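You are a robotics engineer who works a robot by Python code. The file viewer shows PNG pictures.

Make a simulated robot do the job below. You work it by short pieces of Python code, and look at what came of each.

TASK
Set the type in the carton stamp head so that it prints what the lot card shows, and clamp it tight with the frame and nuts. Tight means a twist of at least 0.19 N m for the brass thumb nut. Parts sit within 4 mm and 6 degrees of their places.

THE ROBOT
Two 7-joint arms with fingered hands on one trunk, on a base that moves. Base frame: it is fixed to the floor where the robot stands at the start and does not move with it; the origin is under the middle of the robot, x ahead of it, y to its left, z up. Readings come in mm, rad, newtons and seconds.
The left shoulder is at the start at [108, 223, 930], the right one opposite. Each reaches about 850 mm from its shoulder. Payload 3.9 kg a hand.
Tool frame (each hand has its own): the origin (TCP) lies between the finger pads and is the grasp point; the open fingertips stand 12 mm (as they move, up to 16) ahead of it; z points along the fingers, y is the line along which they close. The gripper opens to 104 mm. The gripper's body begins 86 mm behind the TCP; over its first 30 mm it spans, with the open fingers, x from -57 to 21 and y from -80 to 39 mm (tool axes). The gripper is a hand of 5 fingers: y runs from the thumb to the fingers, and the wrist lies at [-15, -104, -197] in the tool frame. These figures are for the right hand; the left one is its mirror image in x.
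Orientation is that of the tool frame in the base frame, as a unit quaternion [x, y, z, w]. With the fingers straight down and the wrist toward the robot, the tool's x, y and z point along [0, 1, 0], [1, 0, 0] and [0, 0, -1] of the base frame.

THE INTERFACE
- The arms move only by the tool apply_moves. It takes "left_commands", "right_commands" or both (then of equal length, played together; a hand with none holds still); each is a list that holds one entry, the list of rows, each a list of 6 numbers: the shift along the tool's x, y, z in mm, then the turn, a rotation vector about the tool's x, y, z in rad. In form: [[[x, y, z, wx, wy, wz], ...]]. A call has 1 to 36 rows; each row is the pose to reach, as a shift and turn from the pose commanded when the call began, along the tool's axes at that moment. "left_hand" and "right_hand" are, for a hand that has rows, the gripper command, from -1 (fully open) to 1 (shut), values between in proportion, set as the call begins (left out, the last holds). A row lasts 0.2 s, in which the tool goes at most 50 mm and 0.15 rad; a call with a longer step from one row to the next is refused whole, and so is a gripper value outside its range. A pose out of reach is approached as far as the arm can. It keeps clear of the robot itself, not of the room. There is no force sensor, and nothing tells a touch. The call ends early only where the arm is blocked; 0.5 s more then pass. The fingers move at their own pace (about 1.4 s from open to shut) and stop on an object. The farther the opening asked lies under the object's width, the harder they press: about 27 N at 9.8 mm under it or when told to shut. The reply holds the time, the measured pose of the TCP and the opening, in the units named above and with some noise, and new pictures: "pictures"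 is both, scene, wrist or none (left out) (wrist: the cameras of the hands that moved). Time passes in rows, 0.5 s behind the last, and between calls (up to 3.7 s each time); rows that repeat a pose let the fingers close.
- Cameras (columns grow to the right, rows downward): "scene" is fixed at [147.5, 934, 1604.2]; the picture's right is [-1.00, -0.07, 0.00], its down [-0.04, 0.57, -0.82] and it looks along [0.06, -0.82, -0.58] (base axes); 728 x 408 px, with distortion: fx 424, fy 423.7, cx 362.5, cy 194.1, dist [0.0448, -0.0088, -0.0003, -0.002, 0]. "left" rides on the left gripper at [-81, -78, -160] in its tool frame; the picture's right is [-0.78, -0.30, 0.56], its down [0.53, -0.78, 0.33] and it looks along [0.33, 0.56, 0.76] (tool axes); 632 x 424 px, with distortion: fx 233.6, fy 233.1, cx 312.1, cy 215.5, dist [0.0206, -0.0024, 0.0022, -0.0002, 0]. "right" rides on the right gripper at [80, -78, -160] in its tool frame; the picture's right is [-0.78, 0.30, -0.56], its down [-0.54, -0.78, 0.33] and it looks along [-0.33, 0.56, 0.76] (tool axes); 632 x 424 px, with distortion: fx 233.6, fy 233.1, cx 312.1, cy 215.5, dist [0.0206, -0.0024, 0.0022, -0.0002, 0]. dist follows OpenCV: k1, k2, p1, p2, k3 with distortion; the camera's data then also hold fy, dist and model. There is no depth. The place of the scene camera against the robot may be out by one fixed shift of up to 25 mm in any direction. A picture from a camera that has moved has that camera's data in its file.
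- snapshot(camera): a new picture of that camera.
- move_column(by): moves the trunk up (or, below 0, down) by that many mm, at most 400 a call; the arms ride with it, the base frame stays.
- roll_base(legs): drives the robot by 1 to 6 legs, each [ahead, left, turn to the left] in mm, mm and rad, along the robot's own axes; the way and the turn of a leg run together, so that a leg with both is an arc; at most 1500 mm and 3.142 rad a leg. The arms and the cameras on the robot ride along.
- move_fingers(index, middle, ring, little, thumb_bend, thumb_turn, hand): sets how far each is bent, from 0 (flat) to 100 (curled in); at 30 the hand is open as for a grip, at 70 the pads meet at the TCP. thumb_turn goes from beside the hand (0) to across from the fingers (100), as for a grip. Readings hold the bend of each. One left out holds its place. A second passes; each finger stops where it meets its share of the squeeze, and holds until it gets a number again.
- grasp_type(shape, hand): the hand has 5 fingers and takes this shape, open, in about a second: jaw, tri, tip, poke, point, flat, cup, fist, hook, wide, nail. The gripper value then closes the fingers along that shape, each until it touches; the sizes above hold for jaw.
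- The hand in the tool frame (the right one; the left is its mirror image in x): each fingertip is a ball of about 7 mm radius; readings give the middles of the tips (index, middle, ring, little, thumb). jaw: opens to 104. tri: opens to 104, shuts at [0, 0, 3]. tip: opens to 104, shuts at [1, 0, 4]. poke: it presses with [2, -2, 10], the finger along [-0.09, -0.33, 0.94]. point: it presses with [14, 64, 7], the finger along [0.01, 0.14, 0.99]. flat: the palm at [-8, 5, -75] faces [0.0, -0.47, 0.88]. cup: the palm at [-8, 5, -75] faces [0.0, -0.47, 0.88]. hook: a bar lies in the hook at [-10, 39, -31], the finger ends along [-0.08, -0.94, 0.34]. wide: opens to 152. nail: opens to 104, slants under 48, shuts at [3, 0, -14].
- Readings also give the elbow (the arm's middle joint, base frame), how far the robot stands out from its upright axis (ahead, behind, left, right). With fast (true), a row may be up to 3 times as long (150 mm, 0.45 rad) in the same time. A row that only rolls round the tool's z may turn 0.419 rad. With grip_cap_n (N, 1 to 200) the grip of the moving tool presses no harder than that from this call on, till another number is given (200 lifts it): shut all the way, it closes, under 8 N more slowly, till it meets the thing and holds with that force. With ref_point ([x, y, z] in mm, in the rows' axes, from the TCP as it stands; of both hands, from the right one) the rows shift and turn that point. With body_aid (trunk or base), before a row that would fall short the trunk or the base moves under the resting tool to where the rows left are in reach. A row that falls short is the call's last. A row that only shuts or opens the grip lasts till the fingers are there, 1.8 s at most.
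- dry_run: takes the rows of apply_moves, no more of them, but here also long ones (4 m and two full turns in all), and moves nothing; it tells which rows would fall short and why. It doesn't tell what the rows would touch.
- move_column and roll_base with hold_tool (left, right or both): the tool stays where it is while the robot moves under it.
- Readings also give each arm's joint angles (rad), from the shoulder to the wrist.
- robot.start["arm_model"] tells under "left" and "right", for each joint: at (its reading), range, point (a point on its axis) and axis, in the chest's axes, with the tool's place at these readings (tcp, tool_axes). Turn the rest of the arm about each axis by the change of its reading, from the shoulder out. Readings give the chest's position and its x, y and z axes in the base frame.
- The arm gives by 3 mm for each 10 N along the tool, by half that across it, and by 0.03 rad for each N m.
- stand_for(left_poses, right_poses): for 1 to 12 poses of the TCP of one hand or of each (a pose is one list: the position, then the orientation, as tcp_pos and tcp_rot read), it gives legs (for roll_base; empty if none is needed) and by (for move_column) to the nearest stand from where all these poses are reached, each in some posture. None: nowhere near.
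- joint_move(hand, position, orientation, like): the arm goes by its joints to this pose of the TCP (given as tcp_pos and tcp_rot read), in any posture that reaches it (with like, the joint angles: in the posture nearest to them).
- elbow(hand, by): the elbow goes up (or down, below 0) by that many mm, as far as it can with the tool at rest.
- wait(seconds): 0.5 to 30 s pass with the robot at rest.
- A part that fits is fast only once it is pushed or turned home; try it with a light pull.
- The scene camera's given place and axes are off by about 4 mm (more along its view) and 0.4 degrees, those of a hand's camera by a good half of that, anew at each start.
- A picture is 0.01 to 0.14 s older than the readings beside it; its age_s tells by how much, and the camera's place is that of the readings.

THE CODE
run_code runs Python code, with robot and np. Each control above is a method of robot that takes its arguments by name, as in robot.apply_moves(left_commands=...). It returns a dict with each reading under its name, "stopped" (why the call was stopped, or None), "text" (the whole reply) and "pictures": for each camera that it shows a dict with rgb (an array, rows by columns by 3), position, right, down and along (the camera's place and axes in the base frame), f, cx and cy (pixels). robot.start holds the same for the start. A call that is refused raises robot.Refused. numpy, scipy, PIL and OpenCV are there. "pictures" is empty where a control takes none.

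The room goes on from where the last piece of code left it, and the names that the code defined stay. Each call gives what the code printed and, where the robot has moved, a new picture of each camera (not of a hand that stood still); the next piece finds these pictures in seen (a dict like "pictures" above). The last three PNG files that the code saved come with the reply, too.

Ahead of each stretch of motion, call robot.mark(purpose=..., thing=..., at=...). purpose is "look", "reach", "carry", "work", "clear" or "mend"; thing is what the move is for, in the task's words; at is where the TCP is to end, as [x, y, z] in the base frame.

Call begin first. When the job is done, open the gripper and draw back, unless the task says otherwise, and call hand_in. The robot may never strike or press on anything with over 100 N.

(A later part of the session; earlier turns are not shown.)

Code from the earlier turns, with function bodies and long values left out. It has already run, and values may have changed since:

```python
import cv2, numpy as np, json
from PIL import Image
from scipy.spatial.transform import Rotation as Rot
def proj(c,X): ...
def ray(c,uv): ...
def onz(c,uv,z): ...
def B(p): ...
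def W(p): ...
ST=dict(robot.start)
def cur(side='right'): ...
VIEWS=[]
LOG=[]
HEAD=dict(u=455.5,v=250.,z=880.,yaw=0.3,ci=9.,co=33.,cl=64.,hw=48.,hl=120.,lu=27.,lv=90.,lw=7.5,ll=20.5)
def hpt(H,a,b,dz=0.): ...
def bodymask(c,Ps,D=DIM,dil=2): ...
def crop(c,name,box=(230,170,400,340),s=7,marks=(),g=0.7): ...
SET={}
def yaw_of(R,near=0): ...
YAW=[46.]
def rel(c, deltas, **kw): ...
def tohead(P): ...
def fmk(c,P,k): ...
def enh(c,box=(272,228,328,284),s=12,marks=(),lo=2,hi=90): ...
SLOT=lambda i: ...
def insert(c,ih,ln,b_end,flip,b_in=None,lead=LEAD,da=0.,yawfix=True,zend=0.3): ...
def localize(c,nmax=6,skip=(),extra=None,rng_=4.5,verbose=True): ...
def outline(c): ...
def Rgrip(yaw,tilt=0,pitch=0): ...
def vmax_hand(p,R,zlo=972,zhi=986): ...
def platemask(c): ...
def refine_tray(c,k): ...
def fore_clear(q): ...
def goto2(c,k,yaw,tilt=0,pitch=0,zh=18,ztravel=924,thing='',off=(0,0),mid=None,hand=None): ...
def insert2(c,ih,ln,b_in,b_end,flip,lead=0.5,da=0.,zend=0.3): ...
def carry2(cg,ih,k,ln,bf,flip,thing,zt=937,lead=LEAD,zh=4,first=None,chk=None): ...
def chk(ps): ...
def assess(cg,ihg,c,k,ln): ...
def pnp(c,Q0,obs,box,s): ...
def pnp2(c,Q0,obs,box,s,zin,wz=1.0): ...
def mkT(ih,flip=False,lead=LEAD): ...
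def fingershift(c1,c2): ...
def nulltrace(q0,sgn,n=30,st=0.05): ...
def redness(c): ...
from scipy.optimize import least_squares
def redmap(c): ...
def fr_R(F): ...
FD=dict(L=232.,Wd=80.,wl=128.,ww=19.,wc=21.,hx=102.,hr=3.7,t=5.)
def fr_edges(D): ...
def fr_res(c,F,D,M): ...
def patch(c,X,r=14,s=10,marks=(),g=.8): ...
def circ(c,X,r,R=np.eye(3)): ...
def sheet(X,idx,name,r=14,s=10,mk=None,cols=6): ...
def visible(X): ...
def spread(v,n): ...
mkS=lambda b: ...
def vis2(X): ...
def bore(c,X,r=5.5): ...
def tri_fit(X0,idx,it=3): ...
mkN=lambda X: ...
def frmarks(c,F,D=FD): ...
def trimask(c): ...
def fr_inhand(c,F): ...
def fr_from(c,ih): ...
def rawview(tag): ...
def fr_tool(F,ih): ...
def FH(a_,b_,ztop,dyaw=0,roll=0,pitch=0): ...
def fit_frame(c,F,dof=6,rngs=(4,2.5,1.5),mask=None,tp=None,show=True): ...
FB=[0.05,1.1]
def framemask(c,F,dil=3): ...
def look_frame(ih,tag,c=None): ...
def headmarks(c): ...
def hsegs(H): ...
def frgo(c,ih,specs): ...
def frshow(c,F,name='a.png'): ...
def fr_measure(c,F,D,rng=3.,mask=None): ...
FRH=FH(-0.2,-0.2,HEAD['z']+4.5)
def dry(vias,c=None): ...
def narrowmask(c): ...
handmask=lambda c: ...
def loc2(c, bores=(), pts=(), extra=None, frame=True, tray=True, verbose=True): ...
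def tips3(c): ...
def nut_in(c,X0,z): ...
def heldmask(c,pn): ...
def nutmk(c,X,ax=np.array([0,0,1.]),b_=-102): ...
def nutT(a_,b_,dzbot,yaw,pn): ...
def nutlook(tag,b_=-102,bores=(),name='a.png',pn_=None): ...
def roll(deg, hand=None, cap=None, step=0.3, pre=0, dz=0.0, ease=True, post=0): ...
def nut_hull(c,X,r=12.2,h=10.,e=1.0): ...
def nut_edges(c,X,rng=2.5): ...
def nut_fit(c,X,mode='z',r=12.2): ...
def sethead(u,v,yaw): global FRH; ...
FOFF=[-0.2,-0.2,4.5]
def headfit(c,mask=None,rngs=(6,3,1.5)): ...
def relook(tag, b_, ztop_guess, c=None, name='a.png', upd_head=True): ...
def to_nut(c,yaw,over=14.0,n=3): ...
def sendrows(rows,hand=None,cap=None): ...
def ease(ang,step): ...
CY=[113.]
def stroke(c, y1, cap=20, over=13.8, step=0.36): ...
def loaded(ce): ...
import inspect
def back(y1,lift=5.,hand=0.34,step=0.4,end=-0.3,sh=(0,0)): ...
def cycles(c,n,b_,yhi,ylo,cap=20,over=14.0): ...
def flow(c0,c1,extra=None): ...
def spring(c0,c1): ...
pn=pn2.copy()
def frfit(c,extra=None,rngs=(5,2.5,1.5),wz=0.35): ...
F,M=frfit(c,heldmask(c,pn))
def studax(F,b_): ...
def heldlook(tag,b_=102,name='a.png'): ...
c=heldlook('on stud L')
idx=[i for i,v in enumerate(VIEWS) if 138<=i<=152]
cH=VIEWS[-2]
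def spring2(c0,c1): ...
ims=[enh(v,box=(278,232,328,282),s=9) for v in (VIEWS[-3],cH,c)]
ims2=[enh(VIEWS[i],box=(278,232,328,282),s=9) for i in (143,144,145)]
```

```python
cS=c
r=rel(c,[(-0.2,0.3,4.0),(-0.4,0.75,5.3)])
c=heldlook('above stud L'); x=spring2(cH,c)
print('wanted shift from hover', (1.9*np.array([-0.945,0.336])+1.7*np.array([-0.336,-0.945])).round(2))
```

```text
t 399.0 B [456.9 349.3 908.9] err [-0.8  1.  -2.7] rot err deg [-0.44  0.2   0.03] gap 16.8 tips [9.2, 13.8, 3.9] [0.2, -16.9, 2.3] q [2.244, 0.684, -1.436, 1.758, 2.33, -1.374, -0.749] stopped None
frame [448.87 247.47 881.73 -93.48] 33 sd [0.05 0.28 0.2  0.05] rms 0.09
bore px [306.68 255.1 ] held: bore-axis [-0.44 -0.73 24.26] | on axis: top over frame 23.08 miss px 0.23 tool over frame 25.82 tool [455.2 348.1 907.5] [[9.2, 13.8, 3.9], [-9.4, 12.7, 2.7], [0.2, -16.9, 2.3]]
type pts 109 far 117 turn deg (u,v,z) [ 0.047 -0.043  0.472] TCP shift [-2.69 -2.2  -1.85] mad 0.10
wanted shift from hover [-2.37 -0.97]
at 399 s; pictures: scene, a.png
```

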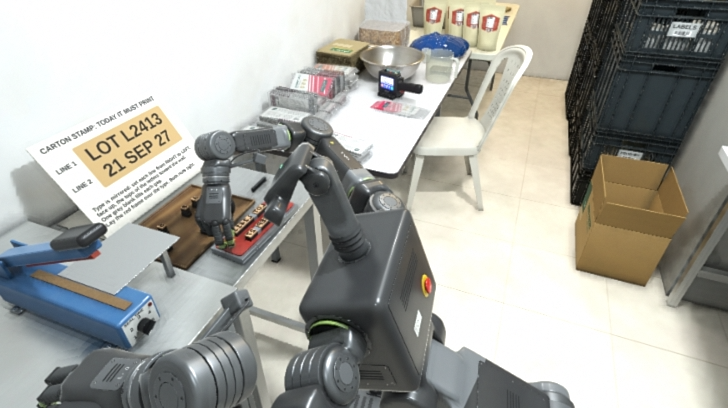

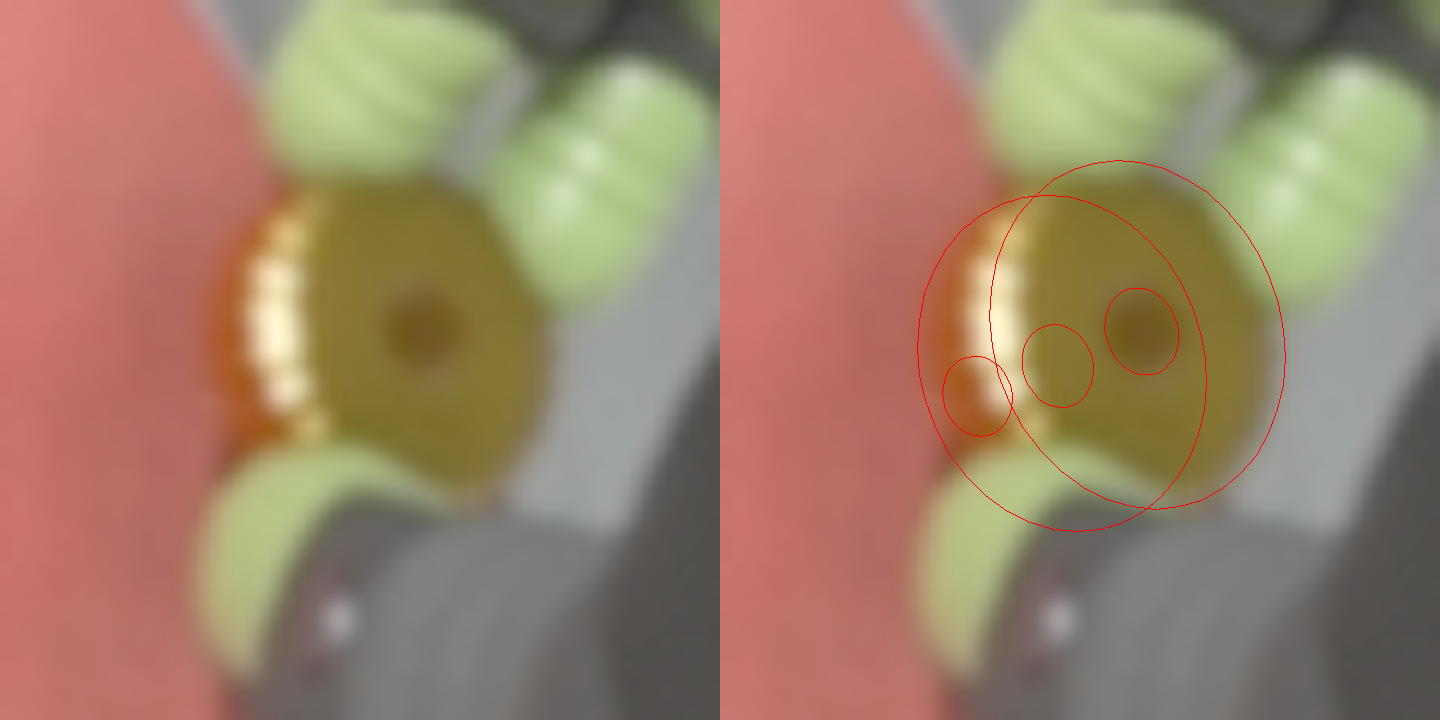

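```python
r=rel(c,[(0.35,0.9,-0.3),(0.35,0.9,-2.0),(0.35,0.9,-3.8)])
c=heldlook('on stud L'); x=spring2(cH,c)
```

```text
t 399.9 B [457.6 350.2 904.4] err [2.  1.3 0.7] rot err deg [-0.12 -0.   -0.15] gap 17.5 tips [9.2, 13.8, 3.9] [0.8, -17.5, 1.9] q [2.236, 0.682, -1.438, 1.763, 2.323, -1.365, -0.749] stopped None
frame [449.39 247.12 881.56 -93.51] 34 sd [0.05 0.27 0.19 0.05] rms 0.09
bore px [306.84 255.31] held: bore-axis [ 0.11  0.5  20.  ] | on axis: top over frame 20.72 miss px 0.06 tool over frame 21.56 tool [456.1 348.9 903.1] [[9.2, 13.8, 3.9], [-9.4, 12.7, 2.7], [0.8, -17.5, 1.9]]
type pts 99 far 94 turn deg (u,v,z) [ 0.009 -0.079  0.44 ] TCP shift [-2.3  -0.82 -6.33] mad 0.19
at 400 s; pictures: scene, right, a.png
```

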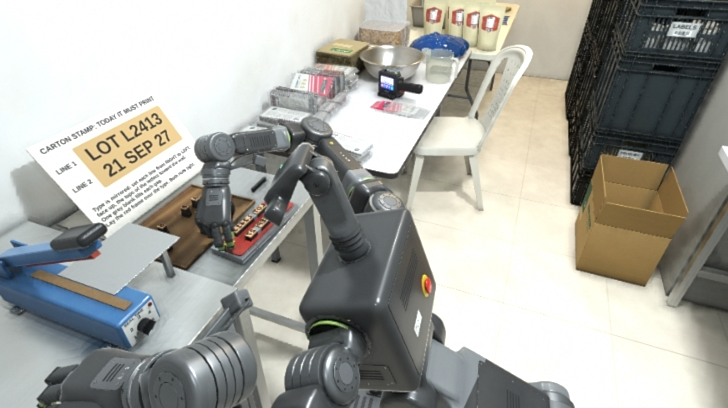

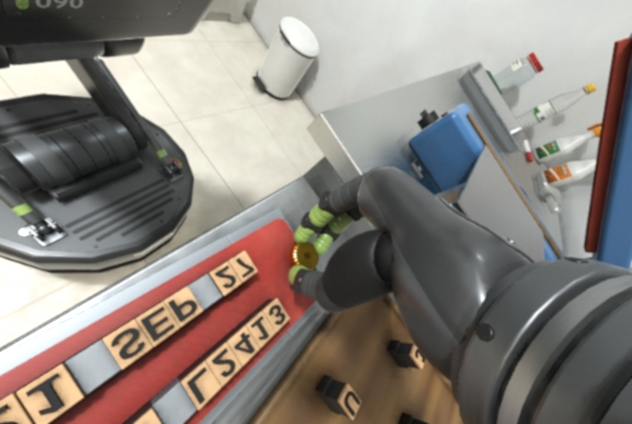

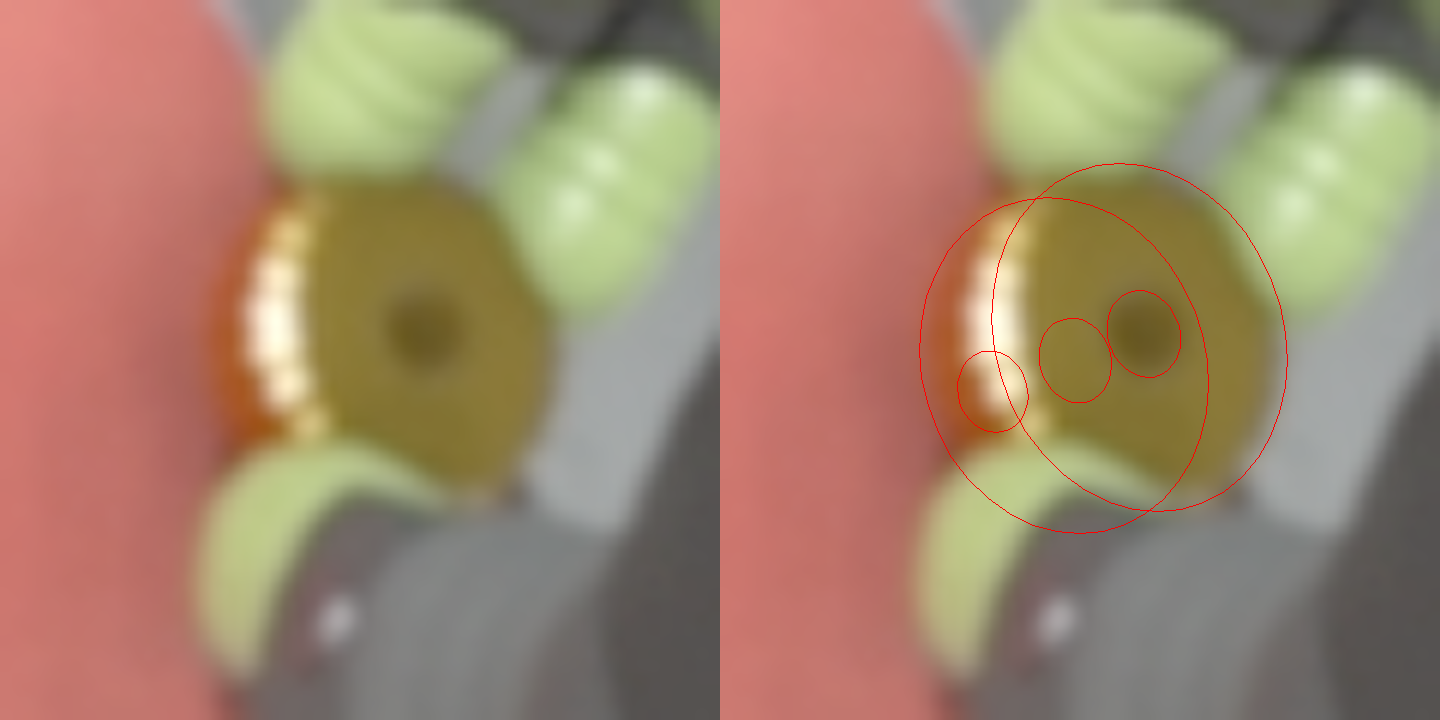

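```python
vN=[v for v in VIEWS if v['tag']=='hover N2'][-1]
s_=robot.snapshot(camera='scene'); cs=s_['pictures']['scene']
Image.fromarray(np.hstack([crop(vN,None,box=(432,0,632,240),s=4,g=.8),crop(cs,None,box=(0,168,200,408),s=4,g=.8)])).save('a.png')
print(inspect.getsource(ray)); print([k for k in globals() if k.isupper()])
```

```text
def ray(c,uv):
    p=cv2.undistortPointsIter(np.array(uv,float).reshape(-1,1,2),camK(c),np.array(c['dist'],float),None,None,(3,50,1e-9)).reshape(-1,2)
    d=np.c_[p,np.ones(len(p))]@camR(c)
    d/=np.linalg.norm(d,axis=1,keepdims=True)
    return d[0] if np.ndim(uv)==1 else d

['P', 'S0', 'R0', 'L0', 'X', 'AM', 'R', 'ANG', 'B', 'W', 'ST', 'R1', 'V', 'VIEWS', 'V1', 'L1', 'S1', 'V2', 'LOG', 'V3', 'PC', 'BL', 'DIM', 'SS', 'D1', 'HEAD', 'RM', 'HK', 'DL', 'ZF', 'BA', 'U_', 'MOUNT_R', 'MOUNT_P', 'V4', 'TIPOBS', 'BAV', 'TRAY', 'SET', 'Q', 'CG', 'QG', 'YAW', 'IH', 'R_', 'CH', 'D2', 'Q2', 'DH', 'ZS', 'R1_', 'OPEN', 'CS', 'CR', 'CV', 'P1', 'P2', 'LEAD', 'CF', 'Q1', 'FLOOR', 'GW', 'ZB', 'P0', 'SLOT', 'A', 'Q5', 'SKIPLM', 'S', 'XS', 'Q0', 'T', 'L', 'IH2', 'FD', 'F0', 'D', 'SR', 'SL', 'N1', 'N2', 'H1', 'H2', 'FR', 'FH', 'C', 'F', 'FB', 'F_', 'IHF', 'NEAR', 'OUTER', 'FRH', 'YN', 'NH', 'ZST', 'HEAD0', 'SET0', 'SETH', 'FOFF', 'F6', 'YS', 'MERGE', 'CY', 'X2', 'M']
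at 400 s; pictures: a.png
```

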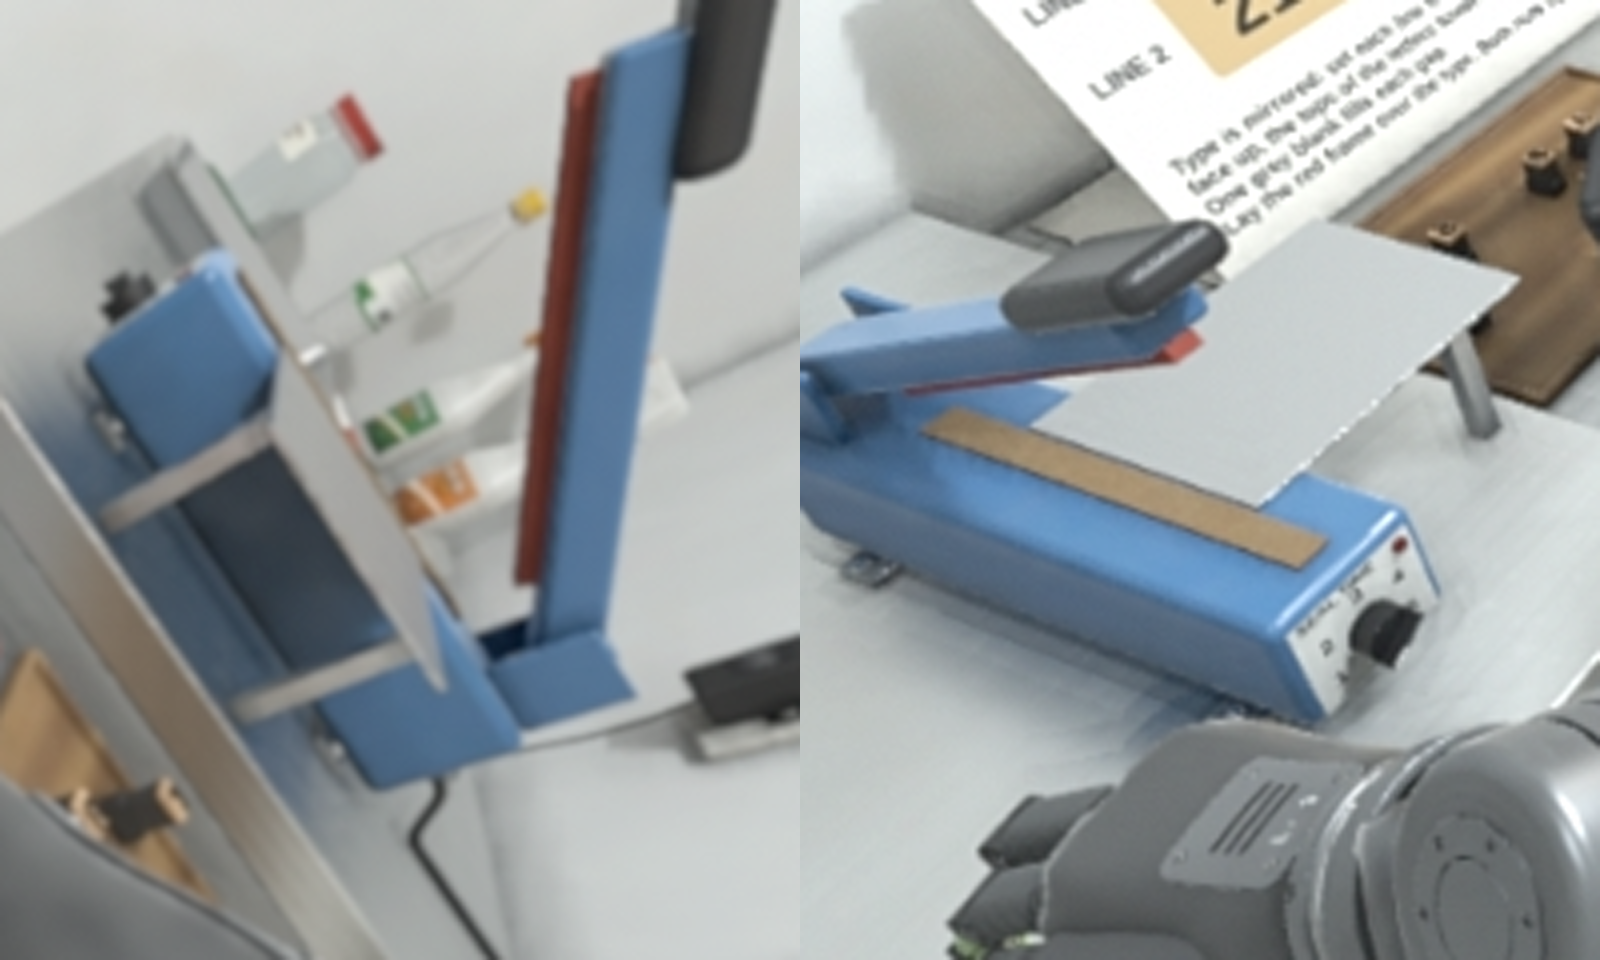

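```python
def tri2(obs):
    A_=np.zeros((3,3)); b_=np.zeros(3)
    for cc,uv in obs:
        d=ray(cc,np.array(uv,float)); Pm=np.eye(3)-np.outer(d,d); A_+=Pm; b_+=Pm@np.array(cc['position'],float)
    X=np.linalg.solve(A_,b_); return B(X).round(0),[np.round(np.linalg.norm(proj(cc,X)-uv),1) for cc,uv in obs]
cs2=dict(cs); cs2['position']=np.array(cs['position'],float)
for k in('right','down','along'): cs2[k]=np.array(cs[k],float)
print('red bar tip',tri2([(vN,(432+572/4,78/4)),(cs2,((1200-800)/4,168+345/4))]))
print('plate corner',tri2([(vN,(432+270/4,425/4)),(cs2,((1520-800)/4,168+277/4))]))
print('plate far corner',tri2([(vN,(432+445/4,690/4)),(cs2,((1325-800)/4,168+220/4))]))
print(ST['left_tcp_pos'],B(np.array(ST['left_tcp_pos'])),B(np.array(ST['left_elbow'])))
ang=np.radians(116+78); print(robot.dry_run(right_commands=[[[0,0,5,0,0,ang*f] for f in(.25,.5,.75,1)]])['text'][:300])
```

```text
red bar tip (array([ 459.,  604., 1102.]), [np.float64(1.7), np.float64(1.1)])
plate corner (array([485., 426., 989.]), [np.float64(0.6), np.float64(0.4)])
plate far corner (array([620., 427., 989.]), [np.float64(0.8), np.float64(0.4)])
[483.9, 676.4, 1077.8] [ 251.197  792.828 1077.8  ] [ 48.45  916.846 958.   ]
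every row is in reach
right fingertips at the last pose, as now bent (base frame): [[551.0, 176.0, 895.0], [533.0, 178.0, 896.0], [519.0, 198.0, 965.0], [507.0, 200.0, 970.0], [546.0, 208.0, 896.0]]
at 400 s; pictures: scene
```

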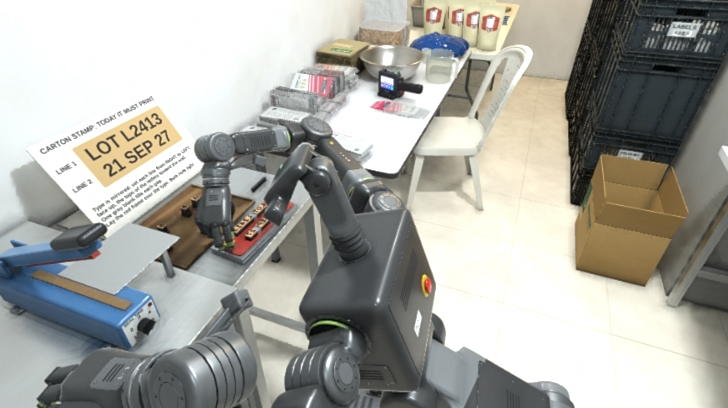

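```python
vR=[v for v in VIEWS if v['tag']=='at nut'][-1]
def pl(v,cor):
    return [proj(v,W(np.array([cor,cor+[135,0,0],cor+[135,130,0],cor+[0,130,0]],float)))]
cor=np.array([494,447,982.])
Image.fromarray(np.hstack([crop(v,None,box=(400,70,600,300),s=3,g=.8,marks=pl(v,cor)) for v in (vN,vR,c)])).save('a.png')
```

```text
at 400 s; pictures: a.png
```

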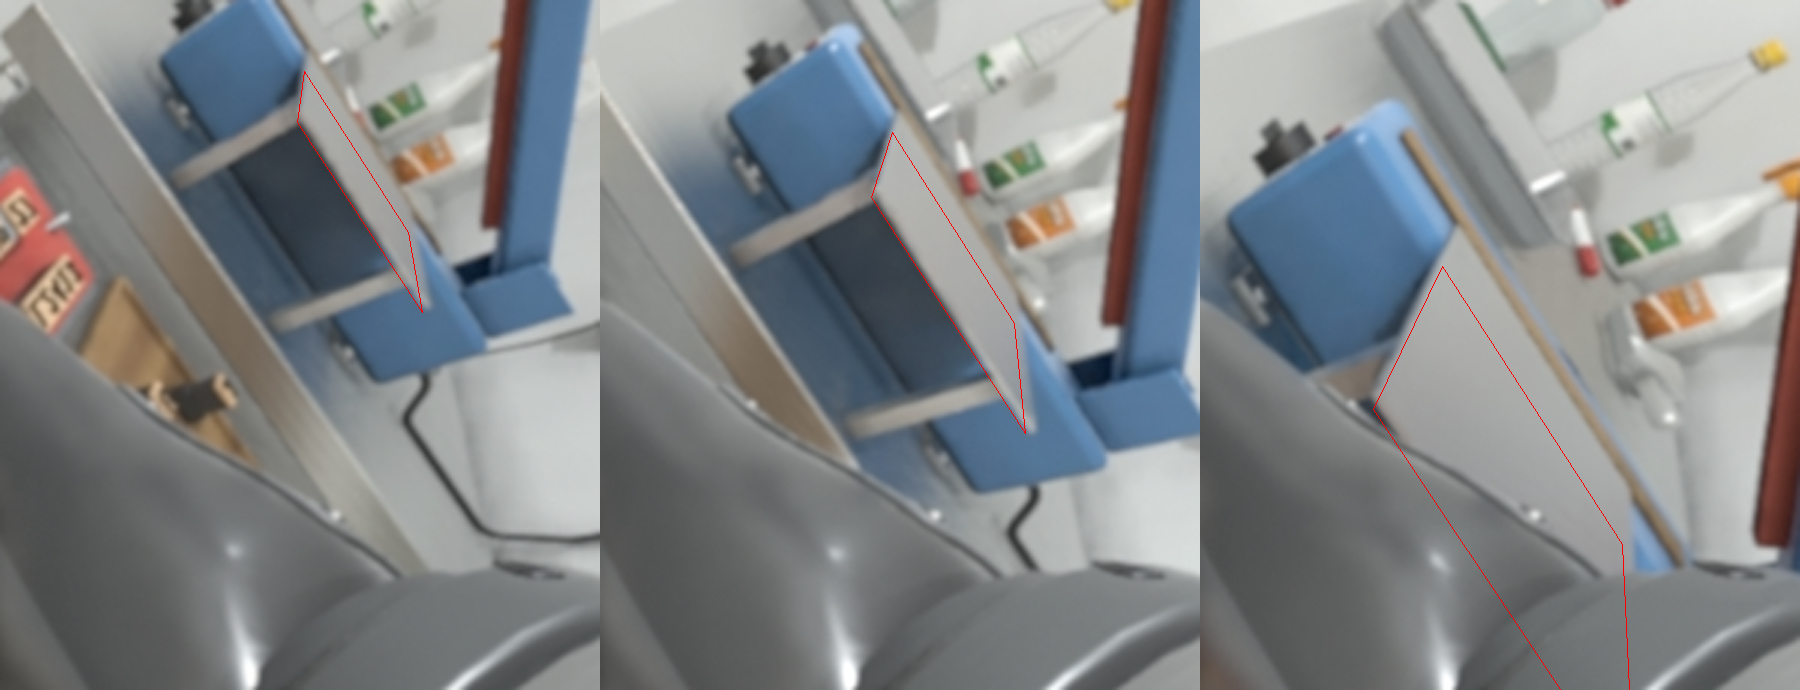

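```python
sethead(c['F'][0]-FOFF[0],c['F'][1]-FOFF[1],c['F'][3]+90)
robot.mark(purpose='work',thing='brass thumb nut',at=[float(x) for x in hpt(HEAD,0,102,18.6)])
ang=np.radians(116+75); t=ease(ang,0.33)
rows=[[0,0,2.6,0,0,0],[0,0,5.0,0,0,0]]+[[0,0,5.0+1.6*s,0,0,ang*s] for s in t]
r=sendrows(rows); CY[0]=YAW[0]=-75; p,R=cur()
print(r['time_s'],B(p).round(1),yaw_of(R,-75),r['right_fingertips'],r['right_joint angles'],r['stopped'])
c=heldlook('end L1'); ce=relook('',102,19,c=c,name='b.png',upd_head=False)
```

```text
403.2 [457.  349.2 897.7] -75.32448026373008 [[8.3, 12.1, 4.1], [-10.0, 13.0, 2.3], [-25.5, -4.0, -67.0], [-37.1, -5.5, -70.2], [-1.6, -18.3, 3.7]] [2.745, 0.131, -1.941, 1.735, 2.128, -1.899, 2.759] None
frame [450.09 246.13 881.17 -93.74] 23 sd [0.1  0.29 0.41 0.07] rms 0.28
bore px [305.49 254.07] held: bore-axis [ 1.94  0.17 14.77] | on axis: top over frame 13.25 miss px 1.98 tool over frame 16.33 tool [457.3 348.9 897.5] [[8.3, 12.1, 4.1], [-10.0, 13.0, 2.3], [-1.6, -18.3, 3.7]]
frame [450.09 246.13 881.17 -93.74] 23 | nut top over frame 15.40 (dr -0.23 n 14 e 0.82) off axis [-1.09  0.68] | tool over frame 16.33 nut in tool [-1.4  -0.23  0.92] tool-frame yaw -71.50 [[8.3, 12.1, 4.1], [-10.0, 13.0, 2.3], [-1.6, -18.3, 3.7]]
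at 403 s; pictures: scene, right, a.png, b.png
```

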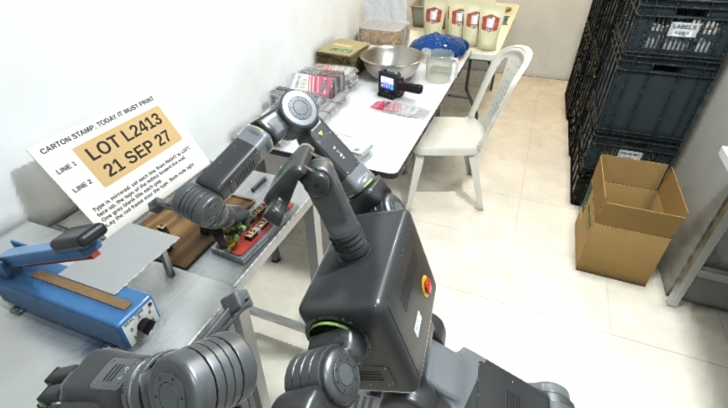

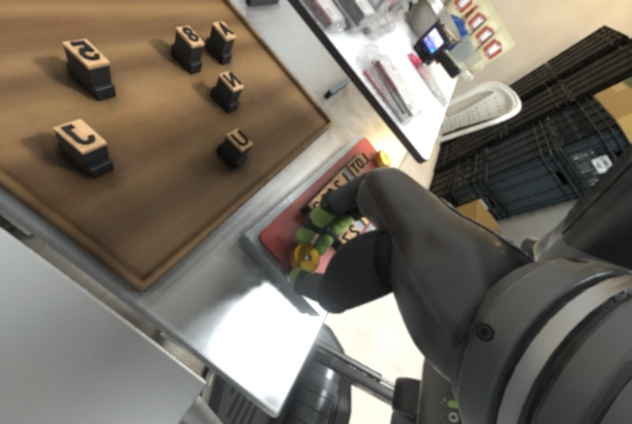

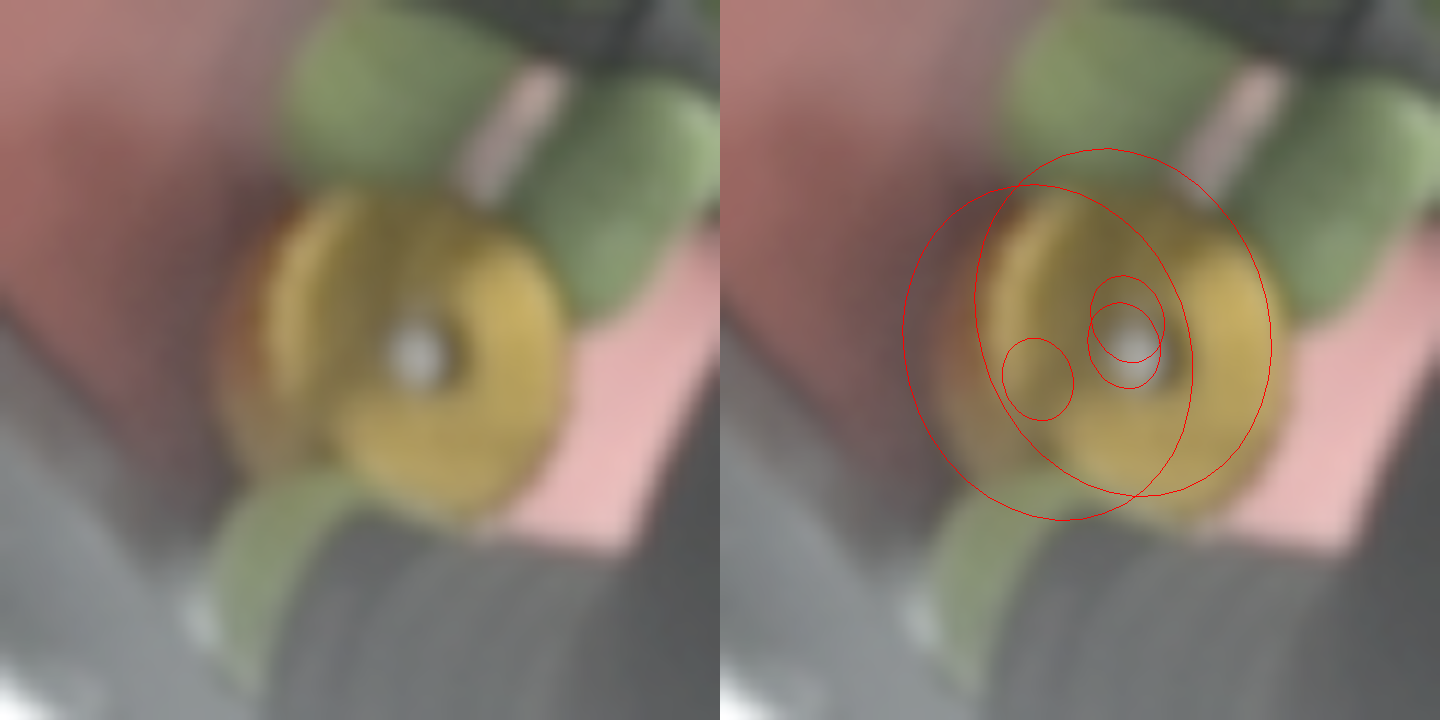

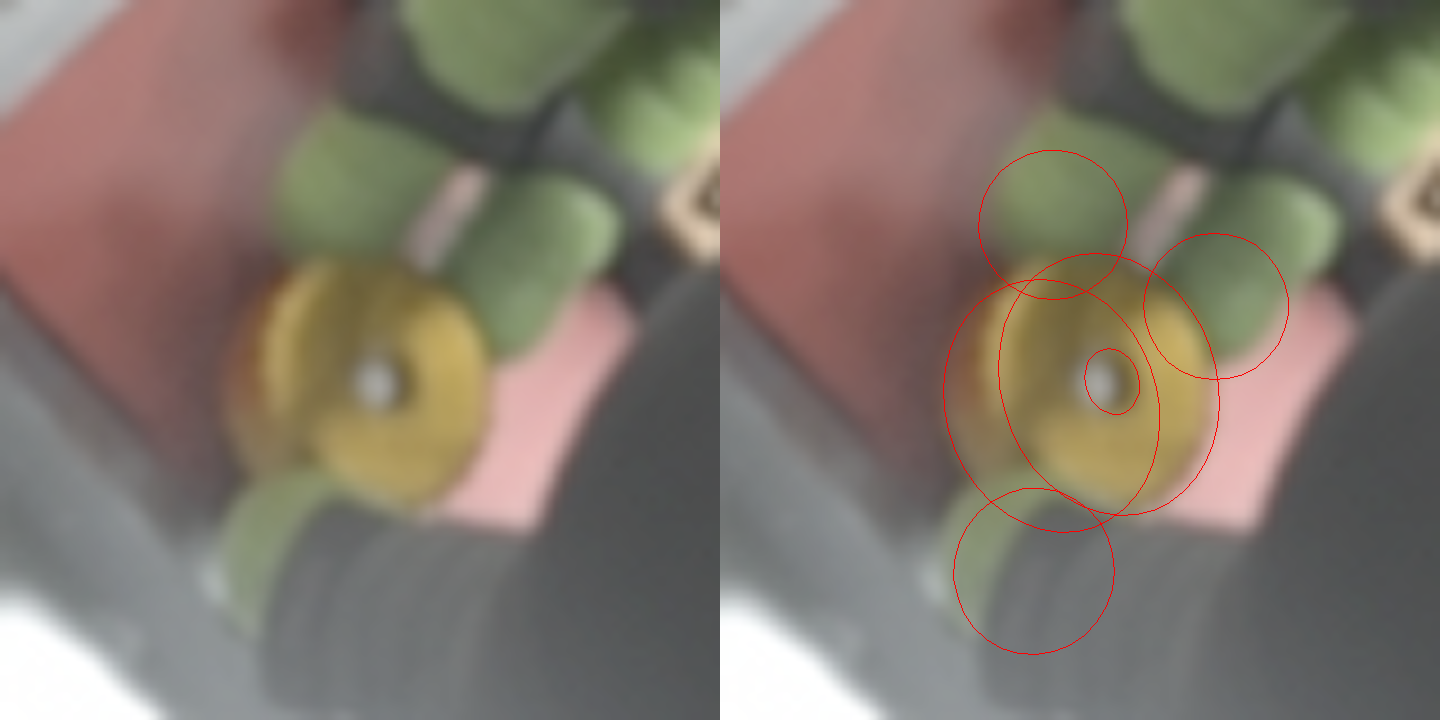

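```python
back(125,end=-0.5,sh=(-0.5,-0.3)); print(fore_clear(ST['right_joint angles']))
c=relook('at nut L',102,19)
```

```text
back t 407.3 B [457.2 349.5 896.2] lag 0.02 None
75.7
frame [442.87 146.27 882.12 -93.6 ] 11 | nut top over frame 14.20 (dr 0.00 n 0 e 0.00) off axis [0. 0.] | tool over frame 14.17 nut in tool [ 63.19 -78.85  -0.02] tool-frame yaw 128.67 [[7.8, 23.8, 4.2], [-9.2, 24.5, 3.7], [-0.5, -25.5, 3.3]]
at 407 s; pictures: scene, right, a.png
```

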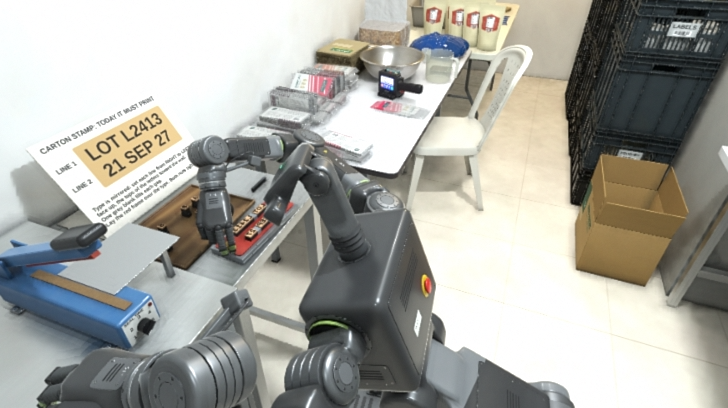

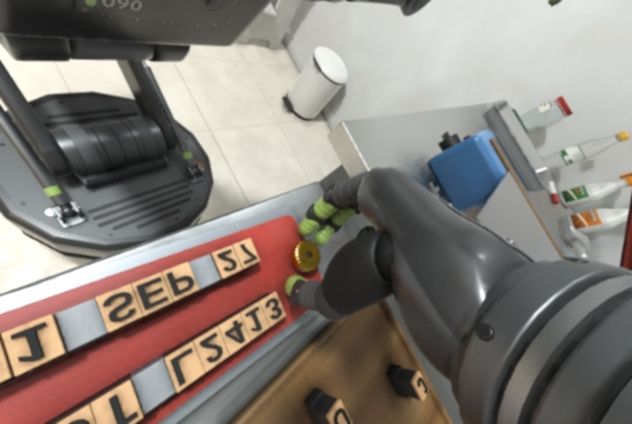

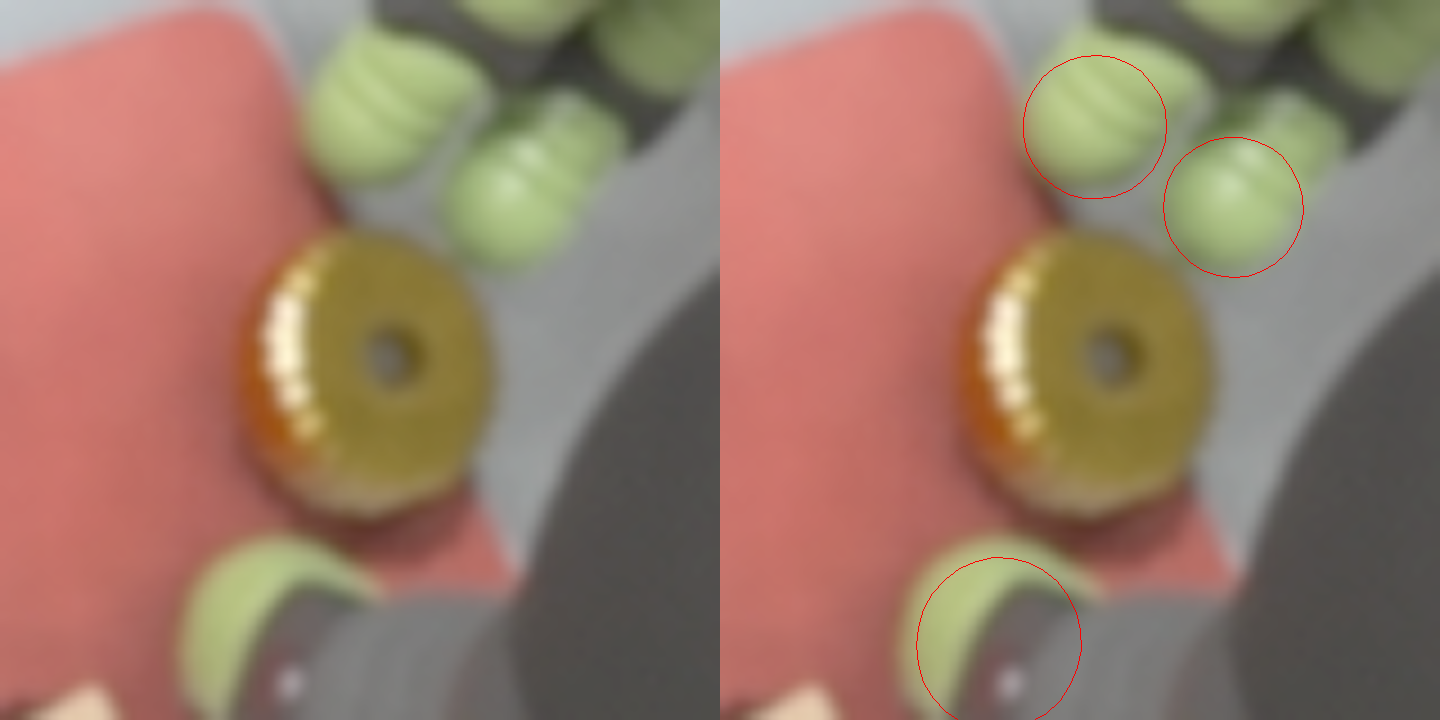

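```python
sethead(449.6,247.3,-3.5)
def relook(tag,b_,ztop_guess,c=None,name='a.png',upd_head=True):
    if c is None: c=rawview(tag)
    Xn=hpt(HEAD,0,b_,ztop_guess); m=np.zeros((424,632),np.uint8); cv2.fillConvexPoly(m,cv2.convexHull(nut_hull(c,Xn,14.).round().astype(np.int32)),1)
    mask=narrowmask(c)|bodymask(c,list(SET.values()),dil=1)|(m>0)|platemask(c)
    F=FRH.copy(); D=dict(FD); D['t']=FB[1]
    for rg in (5,2.5,1.5):
        M=fr_measure(c,F,FD,rg,mask)
        s=least_squares(lambda x:np.r_[fr_res(c,np.r_[x,0,0],D,M)+FB[0],(x[2]-FRH[2])*0.2,(x[:2]-FRH[:2])*0.05],F[:4],loss='soft_l1',f_scale=.3); F=np.r_[s.x,0,0]
    sd=np.sqrt(np.diag(np.linalg.pinv(s.jac.T@s.jac)))*0.3
    ax=studax(F,b_)
    X,dr,n,e=nut_fit(c,ax+[0,0,ztop_guess-FOFF[2]])
    X2,dr2,n2,e2=nut_fit(c,X,'xy')
    c['F']=F; c['nut']=X2; c['ax']=ax; c['ty']=yaw_of(c['tR'],YAW[0]); c['M']=M
    print('frame',F[:4].round(2),len(M),'sd',sd.round(1),'| nut top over frame %.2f'%(X[2]-F[2]),'(dr %.2f n %d e %.2f)'%(dr,n,e),'off axis',B(X2-X)[:2].round(2),'| tool over frame %.2f'%(c['tp'][2]-F[2]),'nut in tool',(c['tR'].T@(X2-c['tp'])).round(2),'tool-frame yaw %.2f'%(c['ty']-F[3]-90),c['tips'][[0,1,4]].tolist())
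    if name: Image.fromarray(np.hstack([crop(c,None,box=(265,205,345,285),s=9,g=.6,marks=m_) for m_ in ([],[circ(c,X2,12),circ(c,X2,3),circ(c,X2-[0,0,10],12)]+frmarks(c,F))])).save(name)
    if upd_head and np.hypot(*(F[:2]-FRH[:2]))<8: sethead(F[0]-FOFF[0],F[1]-FOFF[1],F[3]+90)
    return c
c=relook('at nut L',102,19,c=c,upd_head=False)
```

```text
frame [449.21 247.03 882.2  -93.62] 33 sd [0.  0.4 0.2 0.1] | nut top over frame 16.00 (dr -0.65 n 23 e 0.53) off axis [-0.45  0.45] | tool over frame 14.09 nut in tool [ 0.17  0.57 -1.91] tool-frame yaw 128.69 [[7.8, 23.8, 4.2], [-9.2, 24.5, 3.7], [-0.5, -25.5, 3.3]]
at 407 s; pictures: a.png
```

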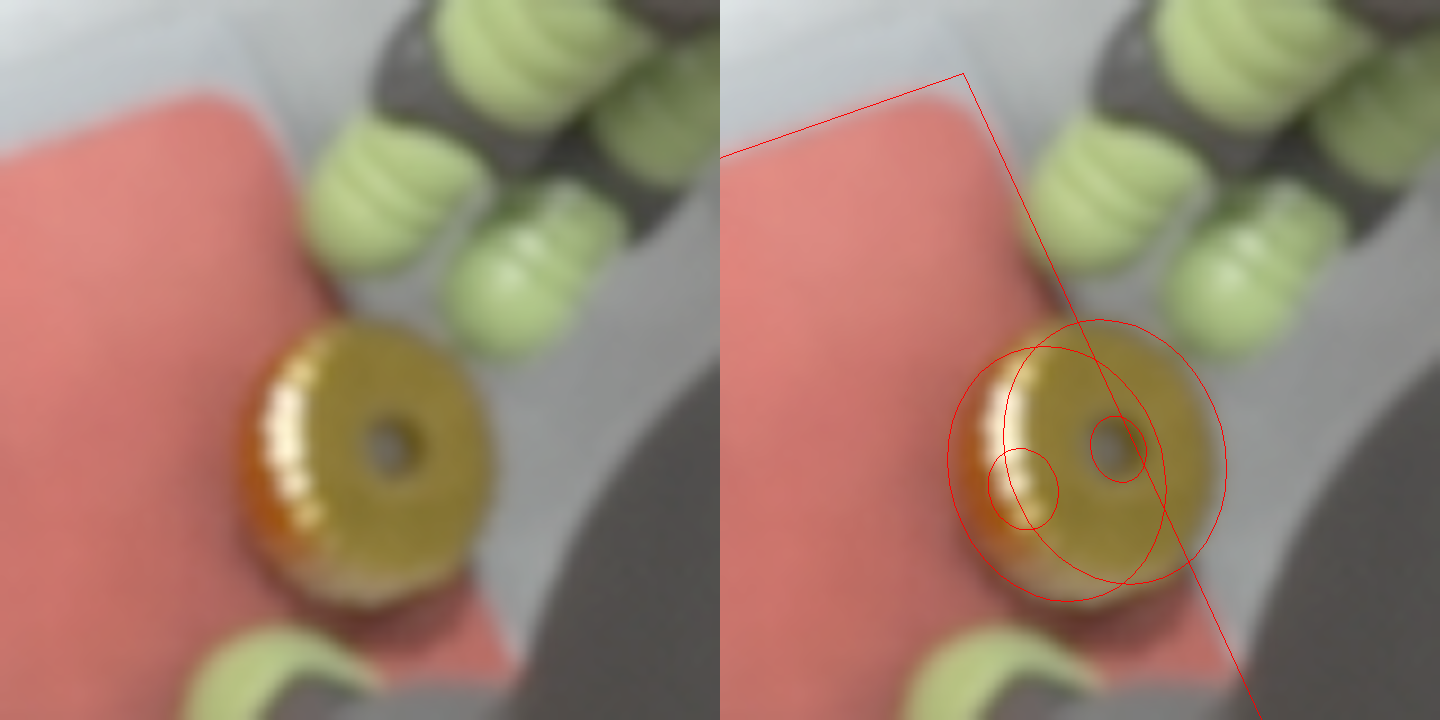

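```python
sethead(c['F'][0]-FOFF[0],c['F'][1]-FOFF[1],c['F'][3]+90)
def cycles(c,n,b_,yhi,ylo,cap=20,over=14.2,zg=18):
    for i in range(n):
        h0=np.array([HEAD['u'],HEAD['v'],HEAD['yaw']])
        stroke(c,ylo,cap,over=over); ce=relook('end',b_,zg,name='b.png',upd_head=False); lag,sh=loaded(ce); print('   lag %.2f shear %.1f'%(lag,sh))
        moved=np.hypot(*(ce['F'][:2]-h0[:2]))>3 or abs(ce['F'][3]+90-h0[2])>1
        if moved or lag>0.45 or abs(sh)>2.0: print('STOP at end of stroke',moved); return ce,False
        back(yhi,end=0.); c=relook('at nut',b_,zg)
        if np.hypot(*(c['F'][:2]-h0[:2]))>3 or np.abs(c['tR'].T@(c['nut']-c['tp']))[:2].max()>3: print('STOP moved'); return c,False
    return c,True
c,ok=cycles(c,2,102,125,-75,cap=15)
```

```text
stroke t 411.2 corr [0.  0.4 0. ] B [456.3 350.6 897.6] lag -0.21 tips [[8.0, 16.3, 4.2], [-9.8, 12.7, 3.3], [0.1, -16.5, 1.8]] None
frame [450.79 246.98 882.11 -94.11] 23 sd [0.1 0.3 0.4 0.1] | nut top over frame 15.57 (dr -0.86 n 13 e 0.80) off axis [-0.59  1.84] | tool over frame 14.03 nut in tool [ 2.08  0.11 -1.55] tool-frame yaw -70.99 [[8.0, 16.3, 4.2], [-9.8, 12.7, 3.3], [0.1, -16.5, 1.8]]
   lag -0.09 shear 1.0
back t 415.4 B [455.5 349.5 895.9] lag 0.02 None
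frame [449.74 247.01 882.44 -94.11] 32 sd [0.4 6.  0.2 0.1] | nut top over frame 18.19 (dr -0.70 n 20 e 0.62) off axis [-0.4   0.56] | tool over frame 14.37 nut in tool [-0.45 -1.71 -3.82] tool-frame yaw 128.99 [[9.0, 24.2, 4.3], [-9.5, 24.4, 3.1], [0.2, -25.4, 3.0]]
stroke t 418.3 corr [-0.5 -1.9  0. ] B [459.1 349.9 895.5] lag -0.32 tips [[9.6, 12.8, 4.0], [-9.6, 12.8, 3.0], [-0.9, -18.0, 2.0]] None
frame [452.1  246.39 881.19 -94.45] 25 sd [0.1 0.3 0.4 0.1] | nut top over frame 16.11 (dr -1.17 n 14 e 0.92) off axis [-0.89  2.76] | tool over frame 14.20 nut in tool [-0.09 -1.51 -1.92] tool-frame yaw -70.68 [[9.6, 12.8, 4.0], [-9.6, 12.8, 3.0], [-0.9, -18.0, 2.0]]
   lag -0.13 shear -0.9
back t 422.5 B [459.3 348.5 896.8] lag 0.14 None
frame [449.86 247.01 881.98 -94.26] 32 sd [0.4 6.  0.2 0.1] | nut top over frame 15.90 (dr -0.49 n 19 e 0.68) off axis [-0.29  0.72] | tool over frame 13.74 nut in tool [-1.29  0.48 -2.16] tool-frame yaw 129.44 [[8.6, 23.2, 3.9], [-8.0, 23.2, 4.5], [0.0, -25.6, 3.2]]
at 422 s; pictures: scene, b.png, a.png
```

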